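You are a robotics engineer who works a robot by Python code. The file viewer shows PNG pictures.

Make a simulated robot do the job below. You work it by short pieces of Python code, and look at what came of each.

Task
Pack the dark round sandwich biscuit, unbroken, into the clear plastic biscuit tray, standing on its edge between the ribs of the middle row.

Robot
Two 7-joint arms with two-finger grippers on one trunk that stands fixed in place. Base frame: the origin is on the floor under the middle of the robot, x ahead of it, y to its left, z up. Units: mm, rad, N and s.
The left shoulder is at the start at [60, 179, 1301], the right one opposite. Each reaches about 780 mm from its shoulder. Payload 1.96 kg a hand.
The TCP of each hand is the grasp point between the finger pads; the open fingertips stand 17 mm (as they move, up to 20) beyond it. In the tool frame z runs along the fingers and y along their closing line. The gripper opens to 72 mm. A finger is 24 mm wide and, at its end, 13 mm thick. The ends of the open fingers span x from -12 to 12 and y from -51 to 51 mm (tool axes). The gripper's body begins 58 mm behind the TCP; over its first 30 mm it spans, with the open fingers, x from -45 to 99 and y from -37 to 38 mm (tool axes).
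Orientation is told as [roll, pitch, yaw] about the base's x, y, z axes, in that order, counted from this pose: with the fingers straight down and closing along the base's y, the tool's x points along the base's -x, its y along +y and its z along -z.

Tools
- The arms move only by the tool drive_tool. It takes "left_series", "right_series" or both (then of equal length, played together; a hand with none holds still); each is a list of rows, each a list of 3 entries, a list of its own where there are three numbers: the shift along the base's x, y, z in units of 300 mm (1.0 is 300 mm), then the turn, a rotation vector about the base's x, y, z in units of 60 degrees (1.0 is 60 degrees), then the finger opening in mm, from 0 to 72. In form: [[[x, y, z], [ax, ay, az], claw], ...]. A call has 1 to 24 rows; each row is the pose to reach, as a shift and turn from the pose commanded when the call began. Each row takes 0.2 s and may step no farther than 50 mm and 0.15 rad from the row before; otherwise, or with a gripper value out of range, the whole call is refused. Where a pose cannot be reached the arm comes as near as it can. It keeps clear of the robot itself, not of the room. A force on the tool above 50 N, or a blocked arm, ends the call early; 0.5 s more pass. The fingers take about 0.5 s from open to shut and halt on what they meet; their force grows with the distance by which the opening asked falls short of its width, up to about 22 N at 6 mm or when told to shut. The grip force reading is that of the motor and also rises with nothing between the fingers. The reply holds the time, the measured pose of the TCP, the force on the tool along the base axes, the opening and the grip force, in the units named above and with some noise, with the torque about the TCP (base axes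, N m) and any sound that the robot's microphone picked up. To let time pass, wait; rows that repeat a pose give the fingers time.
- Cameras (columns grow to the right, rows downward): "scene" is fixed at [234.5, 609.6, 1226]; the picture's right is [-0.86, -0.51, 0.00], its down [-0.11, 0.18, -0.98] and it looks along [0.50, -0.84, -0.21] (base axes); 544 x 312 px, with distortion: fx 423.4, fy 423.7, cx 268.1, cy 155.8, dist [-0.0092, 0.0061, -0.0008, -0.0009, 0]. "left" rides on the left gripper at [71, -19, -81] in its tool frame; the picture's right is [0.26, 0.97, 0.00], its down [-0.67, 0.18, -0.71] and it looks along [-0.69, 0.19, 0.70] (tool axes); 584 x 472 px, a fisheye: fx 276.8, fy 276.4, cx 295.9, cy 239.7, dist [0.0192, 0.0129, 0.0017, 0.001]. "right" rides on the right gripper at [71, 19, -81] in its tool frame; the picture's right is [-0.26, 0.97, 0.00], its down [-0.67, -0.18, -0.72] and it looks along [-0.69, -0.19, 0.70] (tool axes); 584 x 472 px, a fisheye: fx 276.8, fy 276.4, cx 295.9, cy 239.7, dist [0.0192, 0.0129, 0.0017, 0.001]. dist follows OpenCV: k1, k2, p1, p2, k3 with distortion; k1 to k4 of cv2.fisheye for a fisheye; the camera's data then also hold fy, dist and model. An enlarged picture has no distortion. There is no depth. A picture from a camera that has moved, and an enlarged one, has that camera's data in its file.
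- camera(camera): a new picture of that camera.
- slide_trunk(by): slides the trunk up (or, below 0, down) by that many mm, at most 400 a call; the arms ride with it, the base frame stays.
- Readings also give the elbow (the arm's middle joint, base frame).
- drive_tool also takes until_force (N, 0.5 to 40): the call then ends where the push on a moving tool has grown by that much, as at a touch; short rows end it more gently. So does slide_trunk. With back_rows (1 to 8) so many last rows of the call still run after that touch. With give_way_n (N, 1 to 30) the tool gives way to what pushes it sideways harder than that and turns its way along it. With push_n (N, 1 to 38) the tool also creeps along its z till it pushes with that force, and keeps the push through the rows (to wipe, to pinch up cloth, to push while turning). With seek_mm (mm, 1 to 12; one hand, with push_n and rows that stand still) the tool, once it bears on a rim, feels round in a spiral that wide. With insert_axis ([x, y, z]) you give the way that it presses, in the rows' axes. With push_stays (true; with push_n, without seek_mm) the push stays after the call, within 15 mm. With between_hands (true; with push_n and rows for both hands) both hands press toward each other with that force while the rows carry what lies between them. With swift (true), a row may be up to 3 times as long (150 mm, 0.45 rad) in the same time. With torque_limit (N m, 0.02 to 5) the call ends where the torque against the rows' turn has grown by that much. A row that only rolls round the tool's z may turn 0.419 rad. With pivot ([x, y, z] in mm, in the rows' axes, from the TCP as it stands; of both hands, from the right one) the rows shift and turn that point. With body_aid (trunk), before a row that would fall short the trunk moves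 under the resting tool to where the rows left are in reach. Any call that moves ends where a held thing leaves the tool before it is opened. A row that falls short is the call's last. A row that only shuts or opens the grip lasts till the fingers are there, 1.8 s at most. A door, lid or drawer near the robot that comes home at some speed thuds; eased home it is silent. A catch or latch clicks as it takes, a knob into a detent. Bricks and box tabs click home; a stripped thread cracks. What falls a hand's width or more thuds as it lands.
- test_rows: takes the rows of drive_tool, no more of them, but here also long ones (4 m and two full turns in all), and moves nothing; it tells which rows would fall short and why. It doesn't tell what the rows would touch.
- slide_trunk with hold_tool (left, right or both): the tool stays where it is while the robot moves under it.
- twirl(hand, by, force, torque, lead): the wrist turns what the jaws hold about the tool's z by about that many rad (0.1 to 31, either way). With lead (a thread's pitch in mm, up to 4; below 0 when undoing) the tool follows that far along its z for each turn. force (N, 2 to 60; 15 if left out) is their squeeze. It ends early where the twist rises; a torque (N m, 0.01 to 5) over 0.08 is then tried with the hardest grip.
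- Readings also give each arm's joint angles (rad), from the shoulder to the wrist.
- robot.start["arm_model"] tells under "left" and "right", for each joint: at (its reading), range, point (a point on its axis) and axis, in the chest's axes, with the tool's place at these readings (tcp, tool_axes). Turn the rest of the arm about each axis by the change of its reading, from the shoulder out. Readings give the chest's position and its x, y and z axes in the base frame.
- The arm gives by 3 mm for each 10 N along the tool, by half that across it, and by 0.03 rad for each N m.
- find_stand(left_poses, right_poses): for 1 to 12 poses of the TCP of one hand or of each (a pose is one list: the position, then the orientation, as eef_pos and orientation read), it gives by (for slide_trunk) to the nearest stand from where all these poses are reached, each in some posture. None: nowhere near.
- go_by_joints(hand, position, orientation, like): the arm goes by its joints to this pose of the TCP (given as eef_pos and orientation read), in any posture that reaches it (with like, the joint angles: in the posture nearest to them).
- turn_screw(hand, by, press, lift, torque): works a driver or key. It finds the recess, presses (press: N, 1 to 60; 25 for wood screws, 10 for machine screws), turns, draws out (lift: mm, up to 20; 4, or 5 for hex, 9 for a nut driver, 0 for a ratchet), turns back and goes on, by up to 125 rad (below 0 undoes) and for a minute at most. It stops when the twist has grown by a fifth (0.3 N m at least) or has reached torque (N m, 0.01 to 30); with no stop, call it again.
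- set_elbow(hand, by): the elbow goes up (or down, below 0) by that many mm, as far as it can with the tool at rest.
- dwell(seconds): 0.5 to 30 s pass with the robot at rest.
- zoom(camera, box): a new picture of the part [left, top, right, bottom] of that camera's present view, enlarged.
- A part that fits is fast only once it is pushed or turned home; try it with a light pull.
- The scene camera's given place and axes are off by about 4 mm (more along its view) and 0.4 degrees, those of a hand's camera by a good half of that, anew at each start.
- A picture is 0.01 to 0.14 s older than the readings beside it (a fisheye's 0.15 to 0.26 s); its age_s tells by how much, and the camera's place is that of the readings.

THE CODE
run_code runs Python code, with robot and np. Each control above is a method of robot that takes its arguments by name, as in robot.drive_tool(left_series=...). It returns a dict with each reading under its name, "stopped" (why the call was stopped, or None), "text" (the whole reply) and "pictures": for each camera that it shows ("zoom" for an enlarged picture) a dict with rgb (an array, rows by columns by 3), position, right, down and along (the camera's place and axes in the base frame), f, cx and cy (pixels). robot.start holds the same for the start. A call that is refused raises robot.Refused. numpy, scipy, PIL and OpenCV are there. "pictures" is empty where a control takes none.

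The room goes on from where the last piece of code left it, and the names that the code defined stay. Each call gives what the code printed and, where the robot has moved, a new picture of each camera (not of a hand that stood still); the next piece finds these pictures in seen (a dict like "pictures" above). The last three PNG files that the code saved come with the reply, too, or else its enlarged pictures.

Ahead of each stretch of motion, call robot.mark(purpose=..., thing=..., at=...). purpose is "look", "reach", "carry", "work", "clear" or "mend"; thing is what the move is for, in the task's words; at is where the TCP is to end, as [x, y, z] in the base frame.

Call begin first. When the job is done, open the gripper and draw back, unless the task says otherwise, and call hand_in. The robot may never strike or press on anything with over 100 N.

Request:
begin()

```text
The code runs in /workdir/runs/start0.
clock: 0.0
left_eef_pos: [380.4, 131.9, 1231.1]
left_orientation: [0.001, -0.002, -0.001]
left_wrist_force: [0.4, 0.5, -0.5]
left_moment: [0.01, -0.02, 0.01]
left_grip_width: 71.9
left_finger_force: 0.0
left_joint angles: [-0.112, 0.035, 0.035, 2.143, -0.002, 0.96, 0.147]
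left_elbow: [101.7, 170.0, 1569.1]
right_eef_pos: [508.3, -224.6, 1162.5]
right_orientation: [0.001, -0.001, -0.001]
right_wrist_force: [-1.1, 0.0, -0.1]
right_moment: [0.0, 0.03, 0.04]
right_grip_width: 72.0
right_finger_force: 0.1
right_joint angles: [0.002, 0.581, -0.131, 1.623, 0.091, 0.941, -0.166]
right_elbow: [237.6, -182.1, 1509.3]
trunk travel left (down, up): [-846.0, 144.0]
chest position: [2.4, -0.5, 1300.4]
chest axes: [[1.0, 0.0, -0.0018], [0.0, 1.0, 0.0002], [0.0018, -0.0002, 1.0]]
at 0 s; pictures: scene, right, left
```

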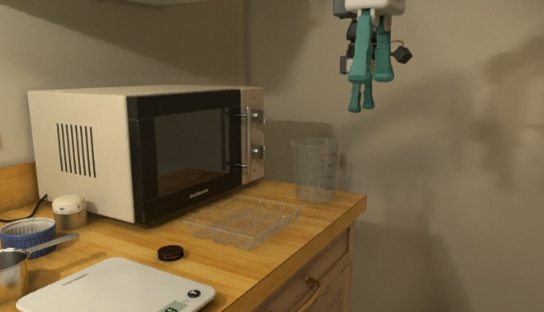

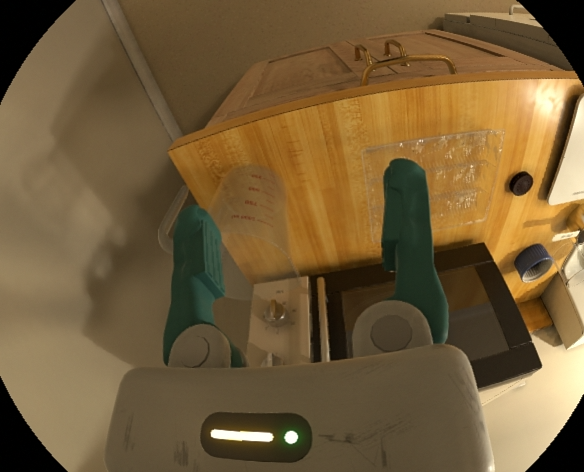

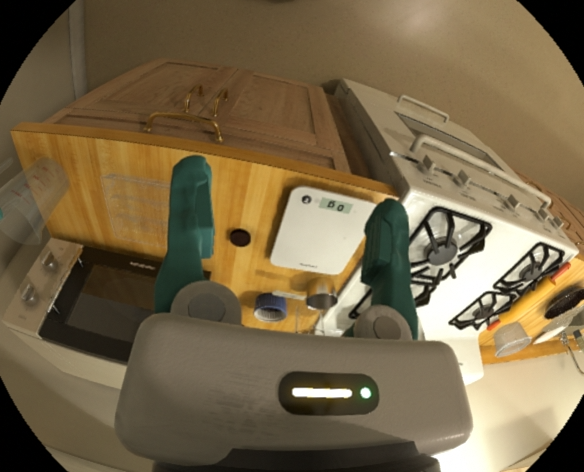

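```python
from PIL import Image
import cv2
print(robot.start.keys())
for k,p in robot.start['pictures'].items():
    print(k,{a:b for a,b in p.items() if a!='rgb'})
def save(p,n): Image.fromarray(p['rgb']).save(n)
z1=robot.zoom(camera='scene',box=[150,175,310,270])['pictures']['zoom']; save(z1,'a.png')
z2=robot.zoom(camera='right',box=[350,110,550,260])['pictures']['zoom']; save(z2,'b.png')
z3=robot.zoom(camera='left',box=[85,150,265,280])['pictures']['zoom']; save(z3,'c.png')
for z in (z1,z2,z3): print({a:(b if a!='rgb' else b.shape) for a,b in z.items()})
print(robot.start['arm_model'])
```

```text
dict_keys(['stopped', 'text', 'clock', 'left_eef_pos', 'left_orientation', 'left_wrist_force', 'left_moment', 'left_grip_width', 'left_finger_force', 'left_joint angles', 'left_elbow', 'right_eef_pos', 'right_orientation', 'right_wrist_force', 'right_moment', 'right_grip_width', 'right_finger_force', 'right_joint angles', 'right_elbow', 'trunk travel left (down, up)', 'chest position', 'chest axes', 'pictures', 'arm_model'])
scene {'position': array([ 234.5,  609.6, 1226. ]), 'right': array([-0.8599, -0.5104,  0.    ]), 'down': array([-0.107 ,  0.1803, -0.9778]), 'along': array([ 0.4991, -0.8408, -0.2096]), 'f': 423.4, 'cx': 268.1, 'cy': 155.8, 'fy': 423.7, 'dist': array([-0.0092,  0.0061, -0.0008, -0.0009,  0.    ]), 'model': 'radial', 'age_s': 0.071}
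right {'position': array([ 438.7, -205.9, 1243.2]), 'right': array([0.2622, 0.965 , 0.    ]), 'down': array([ 0.6736, -0.183 ,  0.716 ]), 'along': array([ 0.6909, -0.1877, -0.6982]), 'f': 276.8, 'cx': 295.9, 'cy': 239.7, 'fy': 276.4, 'dist': array([0.0192, 0.0129, 0.0017, 0.001 ]), 'model': 'fisheye', 'age_s': 0.237}
left {'position': array([ 308.6,  112. , 1311.2]), 'right': array([-0.2616,  0.9652, -0.0025]), 'down': array([0.6714, 0.1838, 0.7179]), 'along': array([ 0.6934,  0.1861, -0.6961]), 'f': 276.8, 'cx': 295.9, 'cy': 239.7, 'fy': 276.4, 'dist': array([0.0192, 0.0129, 0.0017, 0.001 ]), 'model': 'fisheye', 'age_s': 0.23}
{'position': array([ 234.5,  609.6, 1226. ]), 'right': array([-0.8599, -0.5104,  0.    ]), 'down': array([-0.107 ,  0.1803, -0.9778]), 'along': array([ 0.4991, -0.8408, -0.2096]), 'f': 1394.9, 'cx': 397.4, 'cy': -63.2, 'age_s': 0.071, 'rgb': (314, 544, 3)}
{'position': array([ 438.7, -205.9, 1243.2]), 'right': array([0.2622, 0.965 , 0.    ]), 'down': array([ 0.6736, -0.183 ,  0.716 ]), 'along': array([ 0.6909, -0.1877, -0.6982]), 'f': 495.5, 'cx': -98.4, 'cy': 441.4, 'age_s': 0.237, 'rgb': (584, 584, 3)}
{'position': array([ 308.6,  112. , 1311.2]), 'right': array([-0.2616,  0.9652, -0.0025]), 'down': array([0.6714, 0.1838, 0.7179]), 'along': array([ 0.6934,  0.1861, -0.6961]), 'f': 679.4, 'cx': 660.0, 'cy': 371.3, 'age_s': 0.23, 'rgb': (584, 584, 3)}
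{'left': {'at': [-0.1117, 0.03438, 0.03473, 2.14309, -0.00157, 0.95976, 0.14731], 'range': [[-2.25147, 2.25147], [-0.31416, 2.70526], [-2.56563, 2.56563], [0.03491, 2.56563], [-2.86234, 2.86234], [-2.00713, 0.95993], [-3.00197, 3.00197]], 'point': [[57.9, 178.8, -99.5], [57.7, 178.8, 0.5], [60.3, 178.6, 81.4], [100.6, 172.8, 269.1], [201.6, 157.9, 240.6], [374.8, 132.2, 119.5], [375.2, 132.1, 49.5]], 'axis': [[-0.0018, 0.0002, 1.0], [0.1115, 0.9938, 0.0], [-0.0324, 0.0036, -0.9995], [0.146, 0.9893, -0.0012], [-0.8137, 0.1207, 0.5686], [0.1469, 0.9892, 0.0002], [-0.0062, 0.0007, 1.0]], 'slides': [False, False, False, False, False, False, False], 'tcp': [376.0, 132.1, -68.5], 'tool_axes': [[-1.0, 0.0001, -0.0062], [0.0001, 1.0, -0.0007], [0.0062, -0.0007, -1.0]]}, 'right': {'at': [0.00122, 0.58102, -0.1316, 1.62403, 0.09076, 0.94143, -0.16511], 'range': [[-2.25147, 2.25147], [-0.31416, 2.70526], [-2.56563, 2.56563], [0.03491, 2.56563], [-2.86234, 2.86234], [-2.00713, 0.95993], [-3.00197, 3.00197]], 'point': [[57.9, -178.3, -99.5], [57.7, -178.3, 0.5], [102.0, -178.3, 68.3], [234.1, -183.0, 207.7], [334.6, -196.5, 176.8], [504.7, -224.6, 52.0], [505.0, -224.6, -18.0]], 'axis': [[0.0018, -0.0002, -1.0], [0.0013, 1.0, -0.0002], [0.5474, -0.0005, 0.8369], [0.1111, 0.9912, -0.072], [0.7992, -0.1322, -0.5863], [0.1642, 0.9864, 0.0014], [0.0031, 0.0009, -1.0]], 'slides': [False, False, False, False, False, False, False], 'tcp': [505.3, -224.5, -136.0], 'tool_axes': [[-1.0, -0.0001, -0.0031], [-0.0001, 1.0, 0.0009], [0.0031, 0.0009, -1.0]]}}
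at 0 s; pictures: a.png, b.png, c.png
```

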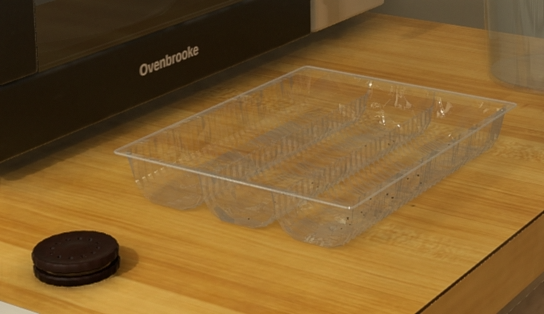

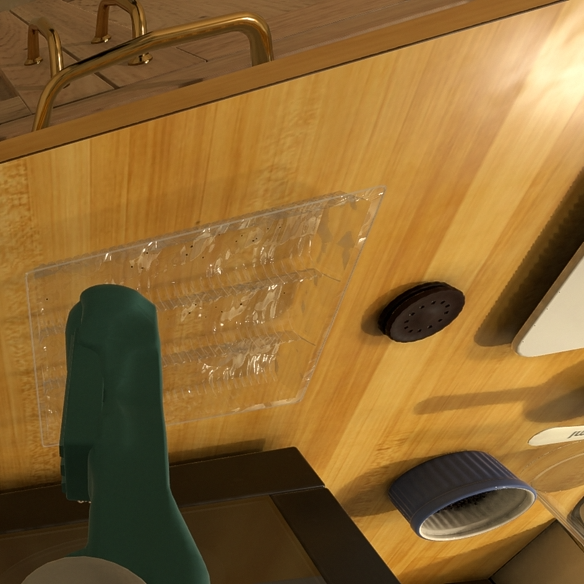

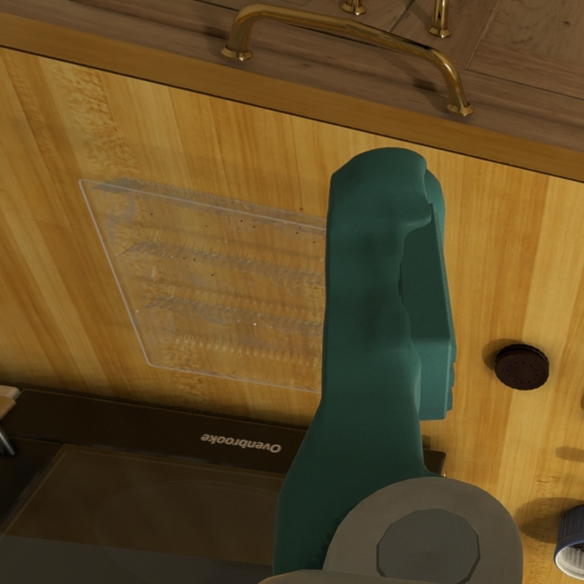

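```python
def ray(p,u,v):
    if p.get('model')=='fisheye':
        K=np.array([[p['f'],0,p['cx']],[0,p['fy'],p['cy']],[0,0,1]])
        xy=cv2.fisheye.undistortPoints(np.array([[[u,v]]],float),K,np.array(p['dist'],float))[0,0]
    elif p.get('model')=='radial':
        K=np.array([[p['f'],0,p['cx']],[0,p['fy'],p['cy']],[0,0,1]])
        xy=cv2.undistortPoints(np.array([[[u,v]]],float),K,np.array(p['dist'],float))[0,0]
    else: xy=((u-p['cx'])/p['f'],(v-p['cy'])/p['f'])
    d=p['right']*xy[0]+p['down']*xy[1]+p['along']
    return np.array(p['position'],float),d/np.linalg.norm(d)
def tri(*rs):
    A=sum(np.eye(3)-np.outer(d,d) for o,d in rs); b=sum((np.eye(3)-np.outer(d,d))@o for o,d in rs)
    x=np.linalg.solve(A,b)
    return x.round(1),[round(float(np.linalg.norm(np.cross(x-o,d))),1) for o,d in rs]
def atz(r,z):
    o,d=r; return (o+d*(z-o[2])/d[2]).round(1)
def proj(p,X):
    X=np.atleast_2d(X)-p['position']; c=np.stack([X@p['right'],X@p['down'],X@p['along']],1)
    if p.get('model')=='fisheye':
        K=np.array([[p['f'],0,p['cx']],[0,p['fy'],p['cy']],[0,0,1]])
        return cv2.fisheye.projectPoints(c[None],np.zeros(3),np.zeros(3),K,np.array(p['dist'],float))[0][0]
    if p.get('model')=='radial':
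        K=np.array([[p['f'],0,p['cx']],[0,p['fy'],p['cy']],[0,0,1]])
        return cv2.projectPoints(c,np.zeros(3),np.zeros(3),K,np.array(p['dist'],float))[0][:,0]
    return np.stack([c[:,0]/c[:,2]*p['f']+p['cx'],c[:,1]/c[:,2]*p['f']+p['cy']],1)
print('biscuit top',tri(ray(z1,75,248),ray(z2,427,315),ray(z3,521,370)))
print('corner near,-y',tri(ray(z1,517,104),ray(z2,26,273),ray(z3,80,180)))
print('corner far,-y',tri(ray(z1,306,66),ray(z2,43,446),ray(z3,149,365)))
print('corner near,+y',tri(ray(z1,350,207),ray(z2,386,186)))
print('corner far,+y',tri(ray(z1,114,152),ray(z2,302,401)))
z4=robot.zoom(camera='scene',box=[180,190,270,255])['pictures']['zoom']
z5=robot.zoom(camera='right',box=[425,125,510,230])['pictures']['zoom']
z6=robot.zoom(camera='left',box=[95,168,175,248])['pictures']['zoom']
def save(p,n,s=1):
    im=Image.fromarray(p['rgb']); im.resize((int(im.width*s),int(im.height*s)),Image.LANCZOS).save(n)
save(z4,'a.png',2);save(z5,'b.png',2);save(z6,'c.png',2)
```

```text
biscuit top (array([726.9, 110.6, 919.3]), [5.4, 5.7, 5.2])
corner near,-y (array([ 609.5, -170.8,  935.4]), [5.3, 3.3, 5.3])
corner far,-y (array([ 775.9, -171.2,  936.3]), [7.2, 4.8, 5.2])
corner near,+y (array([607. ,  35.6, 937.2]), [3.3, 3.3])
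corner far,+y (array([772. ,  34.4, 937.9]), [6.0, 6.0])
at 0 s; pictures: a.png, b.png, c.png
```

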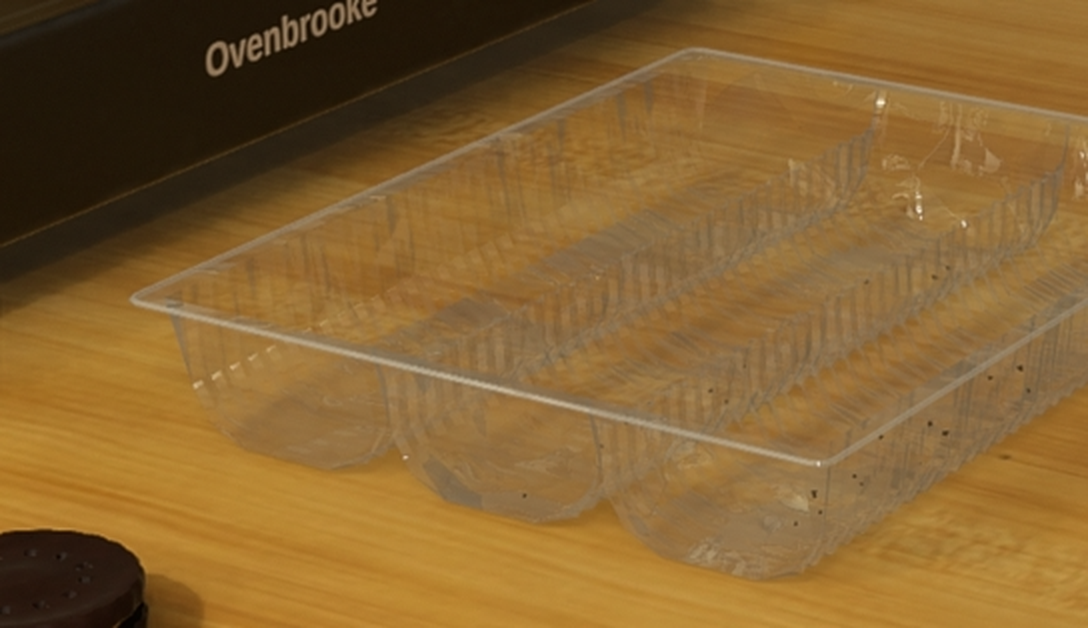

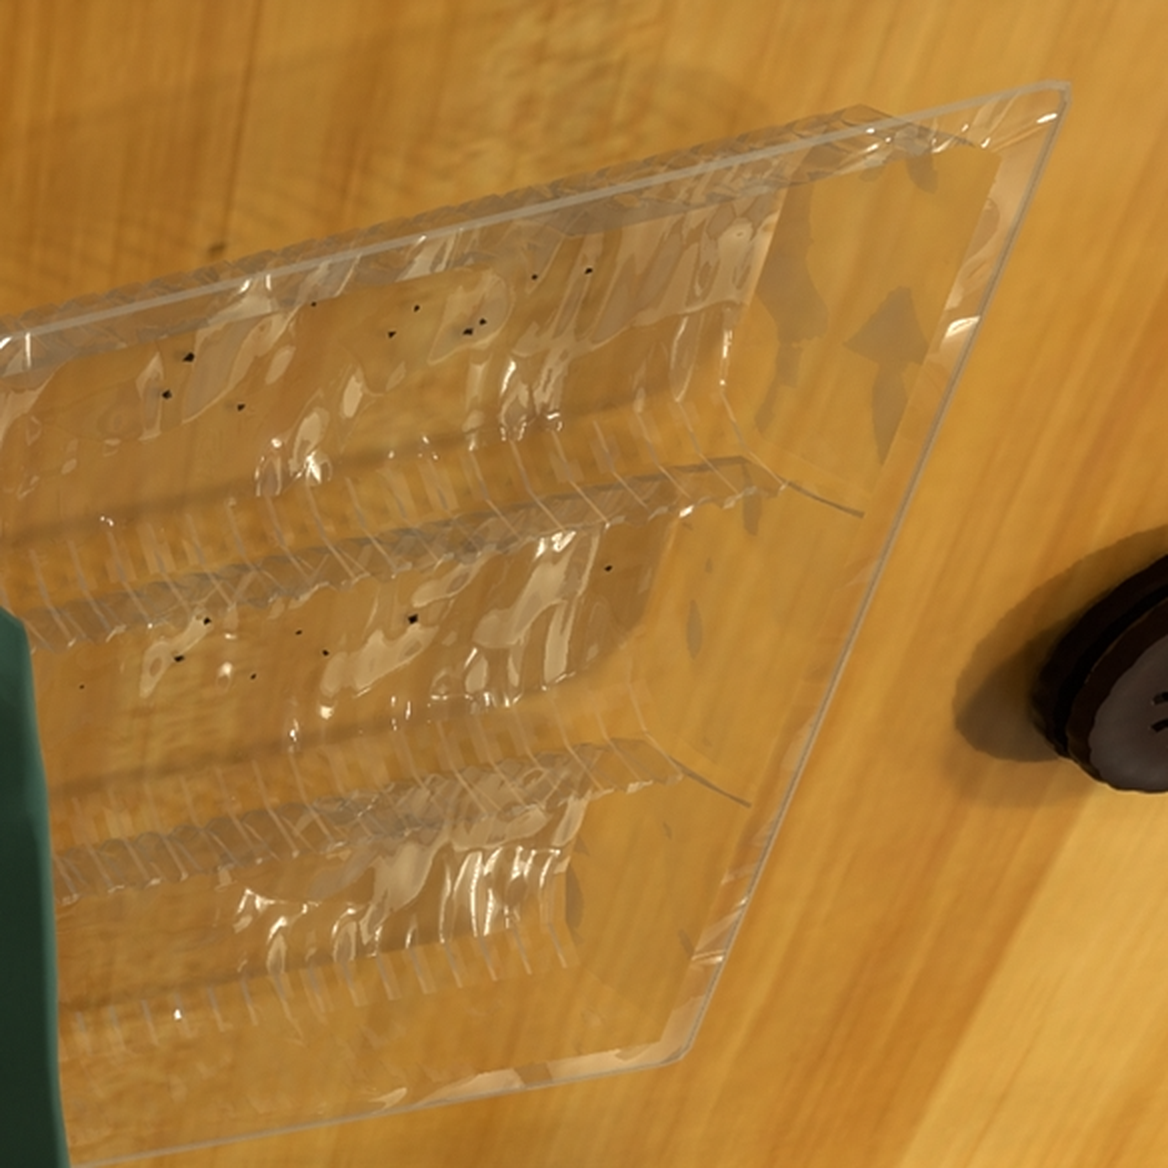

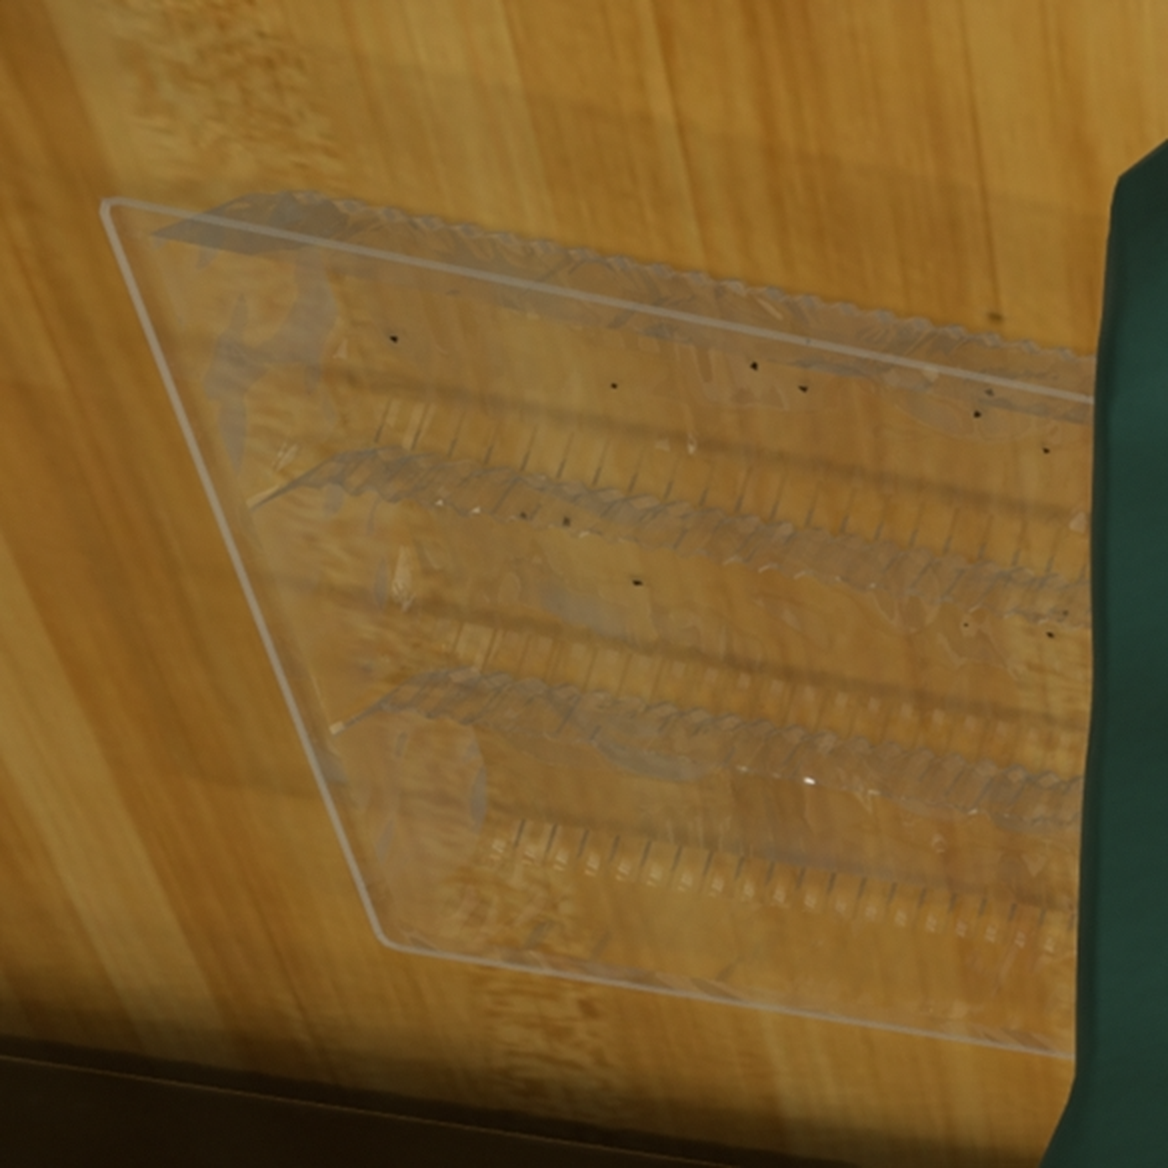

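```python
z7=robot.zoom(camera='scene',box=[300,0,450,120])['pictures']['zoom']; save(z7,'a.png',2)
z8=robot.zoom(camera='scene',box=[140,235,202,271])['pictures']['zoom']; save(z8,'b.png',2)
z9=robot.zoom(camera='left',box=[205,170,385,330])['pictures']['zoom']; save(z9,'c.png',2)
for z in (z7,z8,z9): print({a:(b if a!='rgb' else b.shape) for a,b in z.items()})
```

```text
{'position': array([ 234.5,  609.6, 1226. ]), 'right': array([-0.8599, -0.5104,  0.    ]), 'down': array([-0.107 ,  0.1803, -0.9778]), 'along': array([ 0.4991, -0.8408, -0.2096]), 'f': 1104.6, 'cx': -7.9, 'cy': 406.8, 'age_s': 0.071, 'rgb': (314, 544, 3)}
{'position': array([ 234.5,  609.6, 1226. ]), 'right': array([-0.8599, -0.5104,  0.    ]), 'down': array([-0.107 ,  0.1803, -0.9778]), 'along': array([ 0.4991, -0.8408, -0.2096]), 'f': 3680.4, 'cx': 1116.5, 'cy': -689.0, 'age_s': 0.071, 'rgb': (314, 544, 3)}
{'position': array([ 308.6,  112. , 1311.2]), 'right': array([-0.2616,  0.9652, -0.0025]), 'down': array([0.6714, 0.1838, 0.7179]), 'along': array([ 0.6934,  0.1861, -0.6961]), 'f': 837.9, 'cx': 294.8, 'cy': 256.8, 'age_s': 0.23, 'rgb': (584, 584, 3)}
at 0 s; pictures: a.png, b.png, c.png
```

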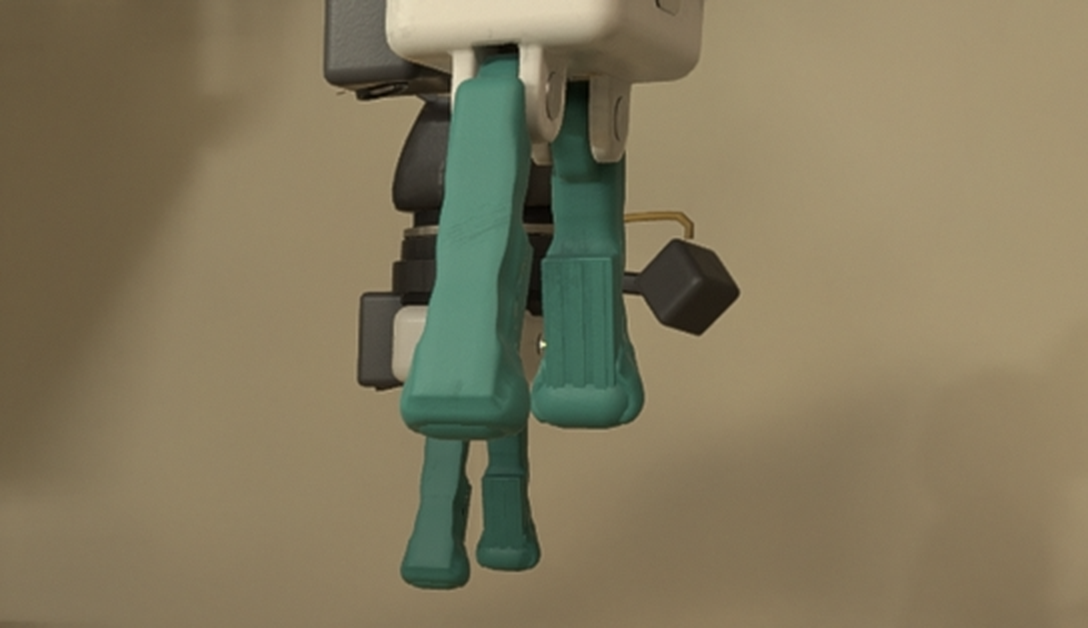

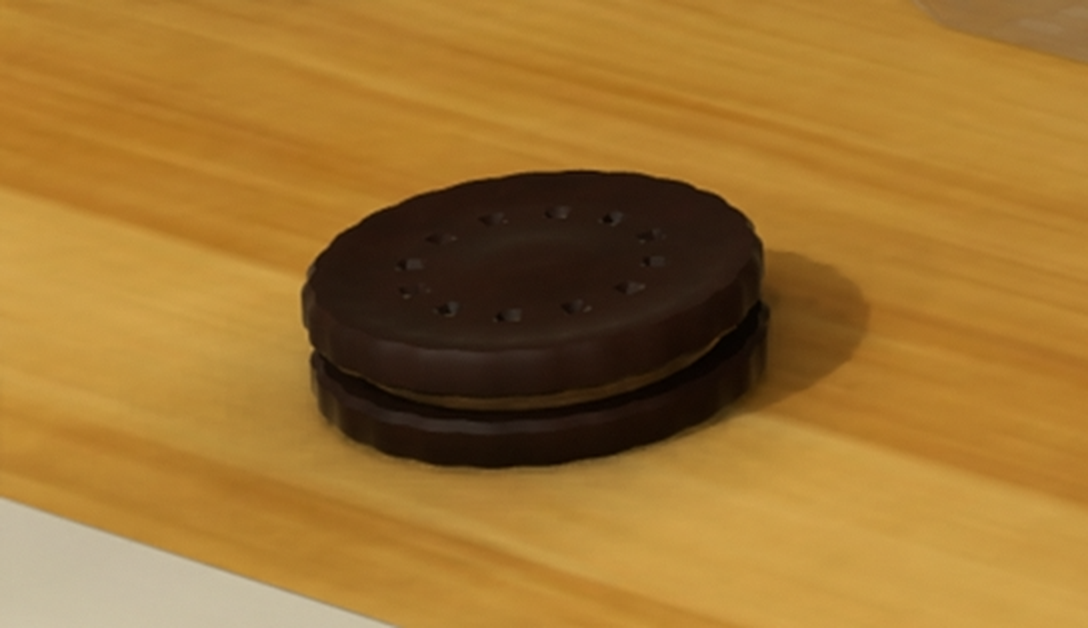

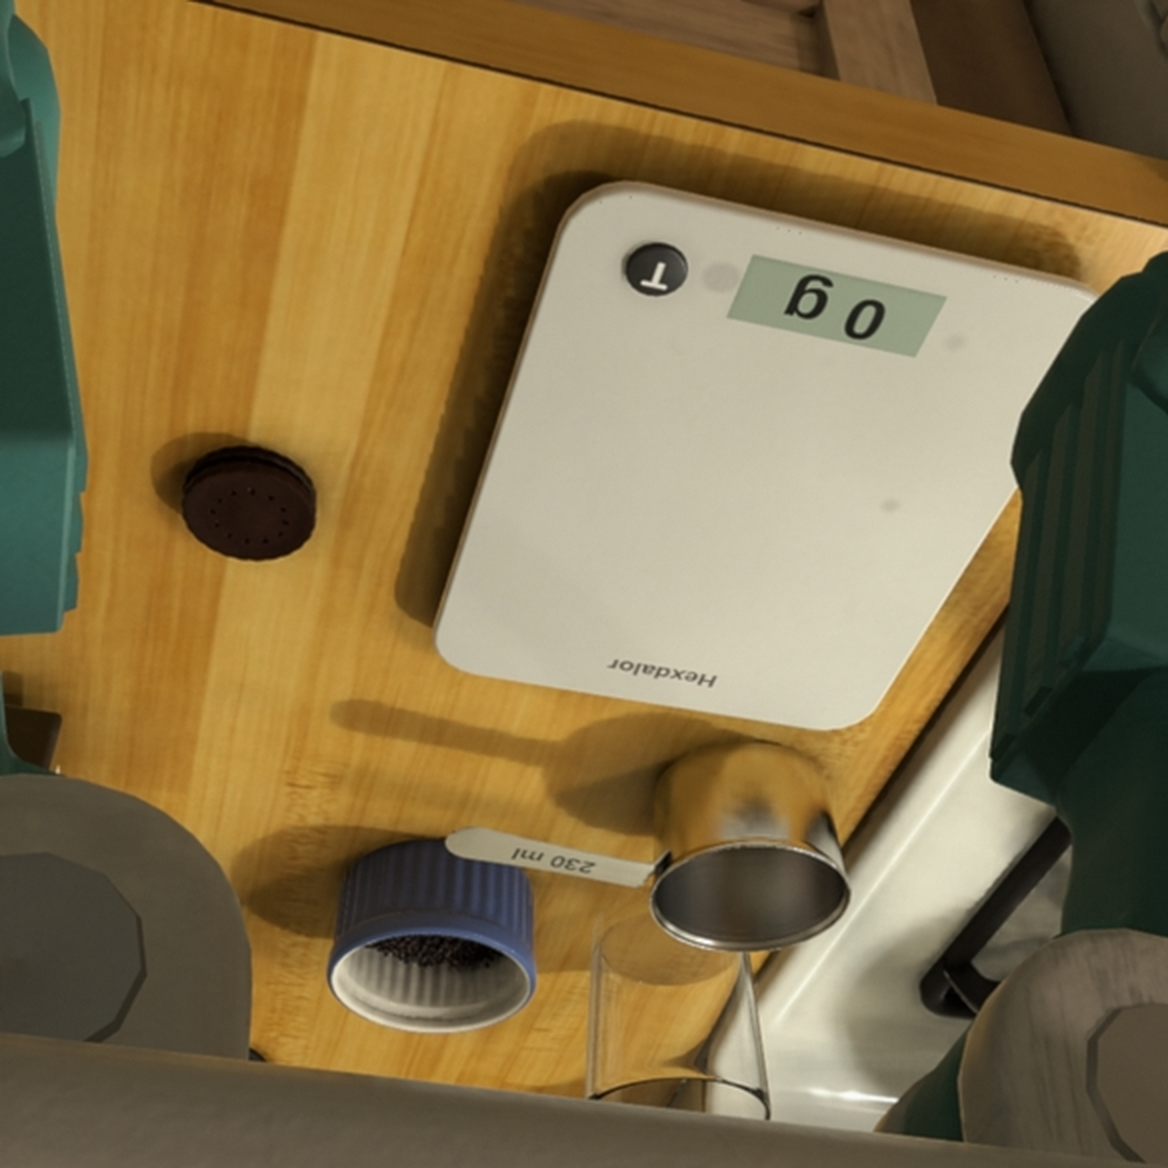

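```python
from scipy.spatial.transform import Rotation as Rot
from scipy.optimize import least_squares
def h(u,v): return ((u+.5)/2-.5,(v+.5)/2-.5)
obs={
'bis':[('s',z8,*h(532,262)),('l',z9,*h(250,515)),('r',z2,427,315)],
'c_nm':[('s',z1,517,104),('r',z2,26,273),('l',z6,*h(104,203))],
'c_fm':[('s',z4,*h(694,49)),('r',z2,43,446),('l',z6,*h(383,943))],
'c_np':[('s',z4,*h(822,463)),('r',z5,*h(1066,85))],
'c_fp':[('s',z4,*h(132,299)),('r',z5,*h(684,1058))],
'knot':[('s',z4,*h(1003,457)),('r',z5,*h(217,248)),('l',z6,*h(995,317))],
'k1':[('r',z5,*h(189,357)),('l',z6,*h(990,392))],
'k2':[('r',z5,*h(167,395)),('l',z6,*h(977,414)),('s',z4,*h(1020,368))],
'k3':[('r',z5,*h(241,407)),('l',z6,*h(1046,451)),('s',z4,*h(990,378))],
'k4':[('r',z5,*h(179,658)),('l',z6,*h(1050,635))],
'k5':[('r',z5,*h(82,687)),('l',z6,*h(966,625))],
'k6':[('r',z5,*h(207,621)),('l',z6,*h(1065,613))],
}
def corr(p,d):
    R=Rot.from_rotvec(d[3:]).as_matrix(); q=dict(p)
    q['position']=p['position']+d[:3]
    for k in('right','down','along'): q[k]=R@p[k]
    return q
names=list(obs); X0=np.array([tri(*[ray(p,u,v) for c,p,u,v in obs[n]])[0] for n in names])
ci={'s':0,'l':1,'r':2}
sig=np.array([[4,4,4,.007,.007,.007],[2.3]*3+[.0045]*3,[2.3]*3+[.0045]*3])
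def res(x):
    D=x[:18].reshape(3,6)*sig; X=x[18:].reshape(-1,3); r=list(x[:18])
    for n,Xi in zip(names,X):
        for c,p,u,v in obs[n]:
            o,d=ray(corr(p,D[ci[c]]),u,v); r+=list(np.cross(Xi-o,d)/0.5)
    return np.array(r)
s=least_squares(res,np.r_[np.zeros(18),X0.ravel()])
D=s.x[:18].reshape(3,6)*sig; print(s.x[:18].reshape(3,6).round(2),s.cost)
for n,Xi in zip(names,s.x[18:].reshape(-1,3)): print(n,Xi.round(1))
S=lambda p:corr(p,D[0]); L=lambda p:corr(p,D[1]); Rr=lambda p:corr(p,D[2])
zb=s.x[20]
print('bis edges',atz(ray(L(z9),*h(182,505)),zb-2),atz(ray(L(z9),*h(316,512)),zb-2))
print('bis edges',atz(ray(S(z8),*h(302,295)),zb-2),atz(ray(S(z8),*h(765,255)),zb-2))
print('scale',[atz(ray(L(z9),*h(*q)),925) for q in [(565,215),(435,635),(620,182),(830,730)]])
print('counter edge',[atz(ray(L(z9),*h(*q)),904) for q in [(190,2),(1160,222)]])
print('microwave',[atz(ray(S(z1),*q),912) for q in [(0,162),(310,33)]])
# dividers
for q in [(862,515),(785,483),(745,460),(722,390),(750,805),(680,772),(645,738)]:
    o,d=ray(Rr(z5),*h(*q)); print(q,[(o+d*(y-o[1])/d[1]).round(1) for y in (24,28)])
```

```text
[[ 3.2  -1.75 -1.99 -1.81 -1.57 -1.11]
 [-1.26 -2.46  0.45  2.92 -0.22  2.57]
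 [-0.58  3.47  0.69 -0.51  1.8  -0.73]] 396.3889596520309
bis [720.2 113.1 928.1]
c_nm [ 604.6 -163.   944.9]
c_fm [ 766.5 -163.2  945.8]
c_np [604.2  37.9 945.7]
c_fp [764.8  35.2 947. ]
knot [614.7 -49.  915.2]
k1 [624.9 -52.2 921.5]
k2 [623.3 -56.  928.9]
k3 [626.2 -45.9 930.3]
k4 [678.  -46.9 921. ]
k5 [679.7 -61.4 920.8]
k6 [671.6 -43.7 921.4]
bis edges [722.4  88.6 926.1] [714.2 131.7 926.1]
bis edges [738.9 127.3 926.1] [706.8  98.1 926.1]
scale [array([577.4, 180. , 925. ]), array([767.5, 183.2, 925. ]), array([562.7, 191.8, 925. ]), array([783.8, 342.1, 925. ])]
counter edge [array([552.1,  69.7, 904. ]), array([547.4, 356.1, 904. ])]
microwave [array([880. ,  12.8, 912. ]), array([ 883.4, -340.4,  912. ])]
(862, 515) [array([652.8,  24. , 956.2]), array([656.7,  28. , 951. ])]
(785, 483) [array([656.3,  24. , 940.2]), array([660.2,  28. , 934.7])]
(745, 460) [array([657.4,  24. , 930.9]), array([661.4,  28. , 925.3])]
(722, 390) [array([650.9,  24. , 921.7]), array([654.7,  28. , 915.9])]
(750, 805) [array([702.1,  24. , 955.7]), array([706.9,  28. , 950.5])]
(680, 772) [array([707.3,  24. , 939.3]), array([712.1,  28. , 933.8])]
(645, 738) [array([707.4,  24. , 929.2]), array([712.3,  28. , 923.6])]
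at 0 s; pictures: none, as the robot has not moved
```

```python
obs['k2']=obs['k2'][:2]; obs['k3']=obs['k3'][:2]
s=least_squares(res,np.r_[np.zeros(18),X0.ravel()])
D=s.x[:18].reshape(3,6)*sig; print(s.x[:18].reshape(3,6).round(2),s.cost)
for n,Xi in zip(names,s.x[18:].reshape(-1,3)): print(n,Xi.round(1),tri(*[ray(corr(p,D[ci[c]]),u,v) for c,p,u,v in obs[n]])[1])
zb=s.x[20]
print('bis edges',atz(ray(L(z9),*h(182,505)),zb-2),atz(ray(L(z9),*h(316,512)),zb-2))
print('bis edges',atz(ray(S(z8),*h(302,295)),zb-2),atz(ray(S(z8),*h(765,255)),zb-2))
print('scale',[atz(ray(L(z9),*h(*q)),925) for q in [(565,215),(435,635),(620,182),(830,730)]])
print('counter edge',[atz(ray(L(z9),*h(*q)),912) for q in [(190,2),(1160,222)]])
print('microwave',[atz(ray(S(z1),*q),925) for q in [(0,162),(310,33)]])
for q in [(862,515),(785,483),(745,460),(722,390),(750,805),(680,772),(645,738)]:
    o,d=ray(Rr(z5),*h(*q)); print(q,[(o+d*(y-o[1])/d[1]).round(1) for y in (28,32)])
# camera housing of right hand
for q in [(700,335),(740,292),(680,238),(635,280),(650,312)]:
    o,d=ray(S(z7),*h(*q)); print(q,[(o+d*(y-o[1])/d[1]-[508.3,-224.6,1162.5]).round(1) for y in (-190,-205,-220)])
for q in [(465,438),(402,410),(528,410),(590,428),(533,400),(644,400),(545,257),(612,257),(550,385),(615,385)]:
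    o,d=ray(S(z7),*h(*q)); y=132+(44 if q[0]<530 else -38); print(q,(o+d*(y-o[1])/d[1]-[380.4,131.9,1231.1]).round(1))
```

```text
[[-0.46 -0.58  0.53 -1.34 -0.88  0.15]
 [-0.33  0.38  0.62  0.77 -0.12 -0.45]
 [ 0.6  -0.05 -0.93 -0.73  0.44 -0.31]] 5.835951321236426
bis [725.2 108.1 924.6] [0.4, 0.1, 0.3]
c_nm [ 606.  -170.2  944. ] [0.2, 0.3, 0.5]
c_fm [ 770.1 -170.7  944.3] [0.1, 0.1, 0.2]
c_np [606.2  28.1 943.7] [0.0, 0.0]
c_fp [769.7  28.1 944.3] [0.4, 0.4]
knot [617.1 -55.8 912.7] [0.3, 0.2, 0.2]
k1 [632.4 -57.9 913.6] [0.1, 0.1]
k2 [637.5 -60.4 914. ] [0.1, 0.1]
k3 [642.4 -49.5 914.2] [0.0, 0.0]
k4 [685.8 -52.7 914.2] [0.0, 0.0]
k5 [687.3 -67.5 914.2] [0.0, 0.0]
k6 [679.4 -49.4 914.5] [0.1, 0.1]
bis edges [728.3  85.5 922.6] [720.1 129.1 922.6]
bis edges [743.1 121.9 922.6] [710.3  91.4 922.6]
scale [array([580., 179., 925.]), array([769.8, 179.6, 925. ]), array([565.4, 190.9, 925. ]), array([786.3, 337.2, 925. ])]
counter edge [array([549.1,  69.8, 912. ]), array([546.6, 349.4, 912. ])]
microwave [array([852.7,  38.9, 925. ]), array([ 856.7, -301.8,  925. ])]
(862, 515) [array([668.5,  28. , 938.1]), array([672.4,  32. , 932.9])]
(785, 483) [array([672.3,  28. , 921.3]), array([676.3,  32. , 915.8])]
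(745, 460) [array([673.5,  28. , 911.5]), array([677.5,  32. , 905.9])]
(722, 390) [array([666.7,  28. , 901.7]), array([670.6,  32. , 895.8])]
(750, 805) [array([720.4,  28. , 938. ]), array([725.2,  32. , 932.8])]
(680, 772) [array([725.9,  28. , 920.8]), array([730.8,  32. , 915.3])]
(645, 738) [array([726.2,  28. , 910.2]), array([731. ,  32. , 904.5])]
(700, 335) [array([-88.8,  34.6,  76.1]), array([-85.3,  19.6,  76.3]), array([-81.7,   4.6,  76.5])]
(740, 292) [array([-101.2,   34.6,   90.4]), array([-98. ,  19.6,  90.8]), array([-94.7,   4.6,  91.3])]
(680, 238) [array([-80. ,  34.6, 108.8]), array([-76.3,  19.6, 109.6]), array([-72.6,   4.6, 110.4])]
(635, 280) [array([-65.4,  34.6,  95. ]), array([-61.4,  19.6,  95.6]), array([-57.5,   4.6,  96.1])]
(650, 312) [array([-71.2,  34.6,  84.1]), array([-67.4,  19.6,  84.4]), array([-63.5,   4.6,  84.8])]
(465, 438) [ -2.2  44.1 -17. ]
(402, 410) [ 11.1  44.1 -11.6]
(528, 410) [-14.7  44.1 -11.4]
(590, 428) [ -4.  -37.9 -16.9]
(533, 400) [  9.6 -37.9 -10.7]
(644, 400) [-15.9 -37.9 -10.5]
(545, 257) [  8.4 -37.9  21.5]
(612, 257) [ -6.9 -37.9  21.1]
(550, 385) [  5.8 -37.9  -7.3]
(615, 385) [ -9.2 -37.9  -7.2]
at 0 s; pictures: none, as the robot has not moved
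```

```python
R0=np.diag([-1.,1,-1])
def Rof(rpy): return Rot.from_euler('xyz',rpy).as_matrix()@R0
def rpy(R): return Rot.from_matrix(R@R0.T).as_euler('xyz')
st=robot.start
za=robot.zoom(camera='left',box=[140,140,300,330])['pictures']['zoom']; save(za,'a.png',1.5)
zb_=robot.zoom(camera='left',box=[310,180,470,350])['pictures']['zoom']; save(zb_,'b.png',1.5)
zc=robot.zoom(camera='right',box=[150,140,460,370])['pictures']['zoom']; save(zc,'c.png',1.5)
AM=st['arm_model']
def fk(hand,q,all=False):
    m=AM[hand]; R=np.eye(3); t=np.zeros(3); pts=[]
    for i in range(7):
        p=np.array(m['point'][i]); a=np.array(m['axis'][i]); a=a/np.linalg.norm(a)
        pts.append(R@p+t)
        Ri=Rot.from_rotvec(a*(q[i]-m['at'][i])).as_matrix()
        t=t+R@(p-Ri@p); R=R@Ri
    T=np.array(m['tool_axes']).T
    out=(R@np.array(m['tcp'])+t,R@T)
    return out+(pts,) if all else out
print(fk('left',st['left_joint angles']))
for th in (25,30,35,40):
  for yaw in (0,-20,-40):
    print(th,yaw,robot.find_stand(left_poses=[[725,108,932,0,-np.radians(th),np.radians(yaw)]])['text'])
```

```text
(array([375.92592394, 131.99056866, -68.67442175]), array([[-1.00000342e+00,  1.22390090e-03,  5.48620110e-03],
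       [ 1.22678783e-03,  9.99999466e-01, -2.71826856e-04],
       [-5.48645932e-03, -2.65730980e-04, -1.00000438e+00]]))
25 0 by: None
25 -20 by: None
25 -40 by: None
30 0 by: None
30 -20 by: None
30 -40 by: None
35 0 by: None
35 -20 by: None
35 -40 by: None
40 0 by: -200.0
40 -20 by: -200.0
40 -40 by: None
at 0 s; pictures: scene, a.png, b.png, c.png
```

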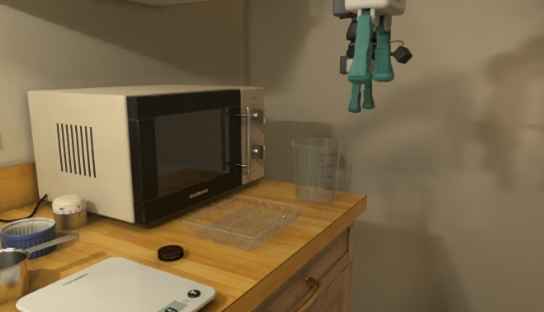

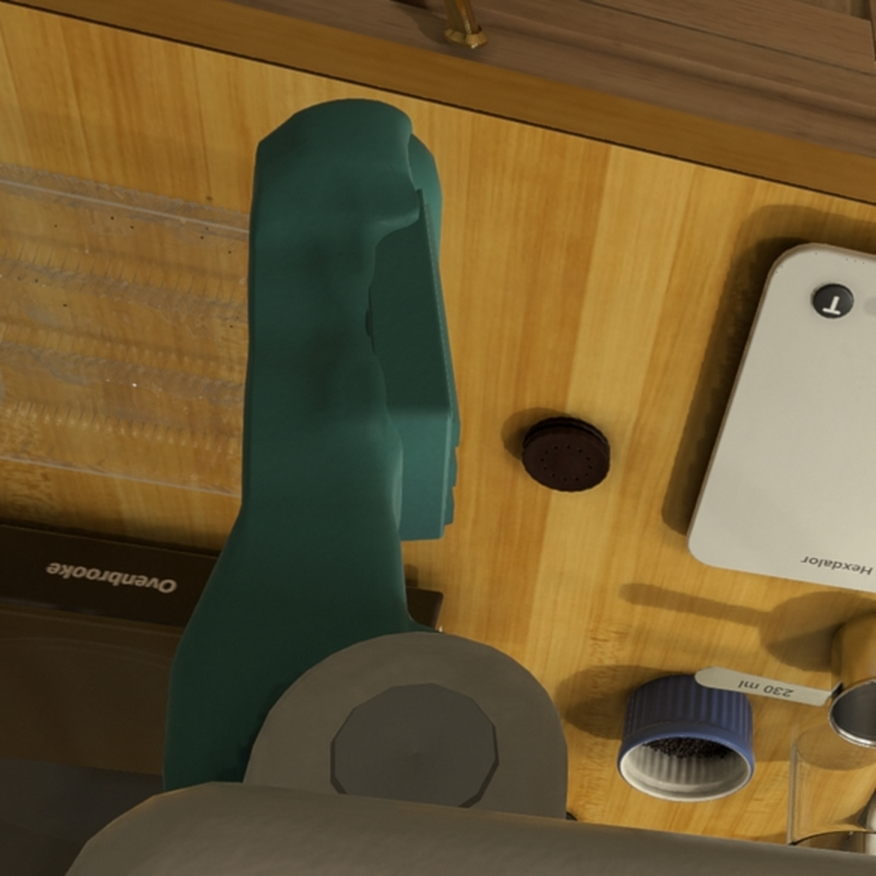

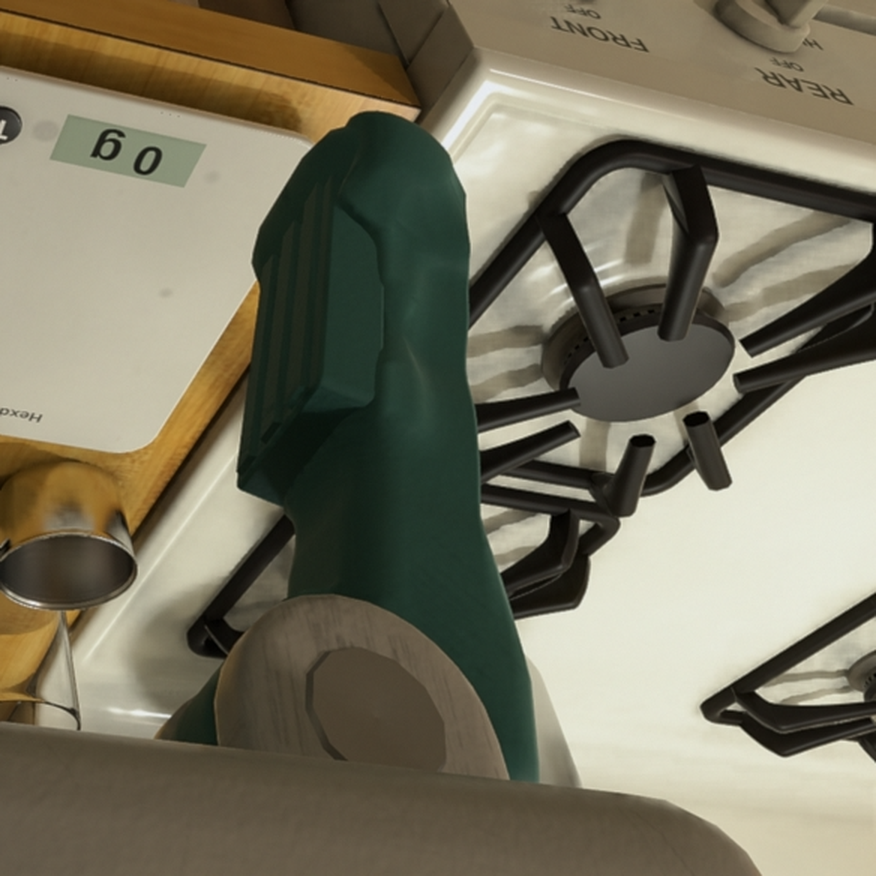

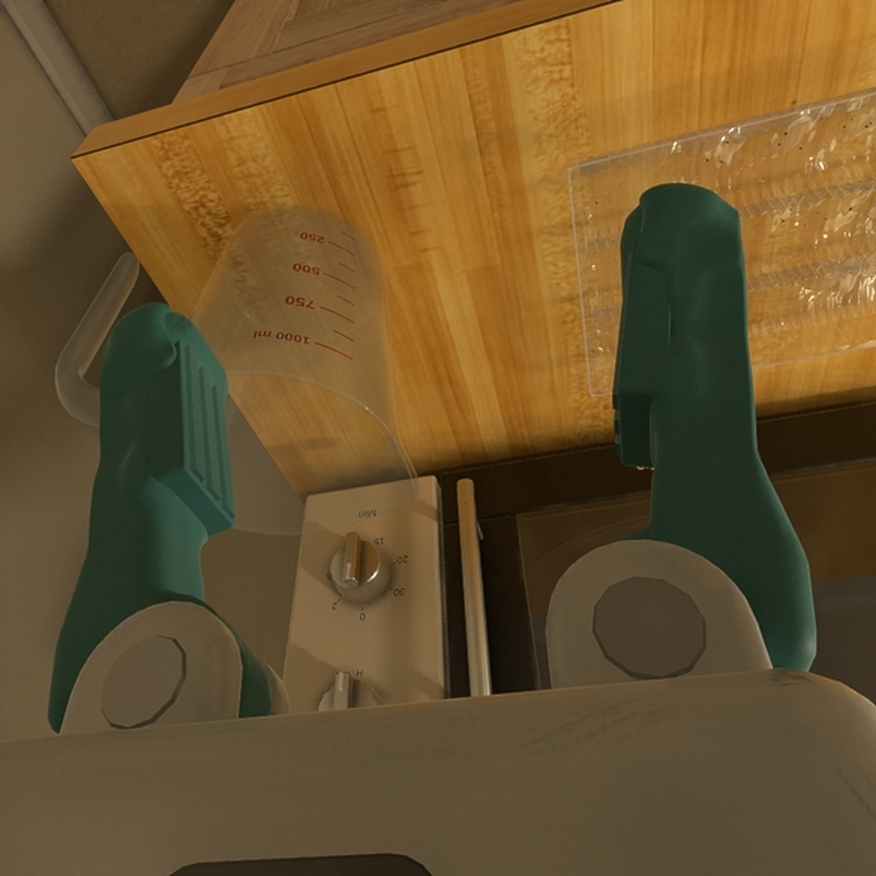

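```python
def totool(r,pos,R): o,d=r; return R.T@(o-pos),R.T@d
PL=np.array(st['left_eef_pos']); RL=Rof(st['left_orientation'])
def atx(r,x): o,d=r; return (o+d*(x-o[0])/d[0]).round(1)
for nm,z,q,x in [('padtip',za,(420,190),7.5),('padbase',za,(450,408),7.5),('padbase far',za,(443,537),-7.5),('pivot',za,(414,752),11),('bulb',za,(410,135),10),
                 ('padtip',zb_,(338,200),7.5),('padbase',zb_,(318,390),7.5),('padbase far',zb_,(238,487),-7.5),('pivot',zb_,(375,712),11)]:
    print(nm,atx(totool(ray(z,q[0]/1.5,q[1]/1.5),PL,RL),x))
for th in (36,37,38,39,40,42):
  print(th,[robot.find_stand(left_poses=[[725,108,932,0,-np.radians(th),np.radians(yaw)]])['text'] for yaw in (0,-6,-15,-25,-35)])
for y in (-70,-110):
 for th in (20,25,28,30,35):
  print(y,th,robot.find_stand(right_poses=[[686,y,948,0,-np.radians(th),0]])['text'])
print(robot.find_stand(right_poses=[[686,y,948,0,-np.radians(th),0]]).keys())
```

```text
padtip [  7.5 -39.1  10.9]
padbase [  7.5 -30.4 -16.9]
padbase far [ -7.5 -30.  -17.9]
pivot [ 11.  -25.9 -48.2]
bulb [ 10.  -41.3  15.9]
padtip [ 7.5 36.3  7.9]
padbase [  7.5  28.1 -18. ]
padbase far [ -7.5  28.2 -17.2]
pivot [ 11.   23.3 -47.4]
36 ['by: None', 'by: None', 'by: None', 'by: None', 'by: None']
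37 ['by: -200.0', 'by: -200.0', 'by: -200.0', 'by: None', 'by: None']
38 ['by: -200.0', 'by: -200.0', 'by: -200.0', 'by: None', 'by: None']
39 ['by: -200.0', 'by: -200.0', 'by: -200.0', 'by: None', 'by: None']
40 ['by: -200.0', 'by: -200.0', 'by: -200.0', 'by: -200.0', 'by: None']
42 ['by: -200.0', 'by: -200.0', 'by: -200.0', 'by: -200.0', 'by: None']
-70 20 by: None
-70 25 by: -200.0
-70 28 by: -200.0
-70 30 by: -200.0
-70 35 by: -200.0
-110 20 by: None
-110 25 by: -200.0
-110 28 by: -200.0
-110 30 by: -200.0
-110 35 by: -200.0
dict_keys(['stopped', 'text', 'by', 'pictures'])
at 0 s; pictures: scene
```

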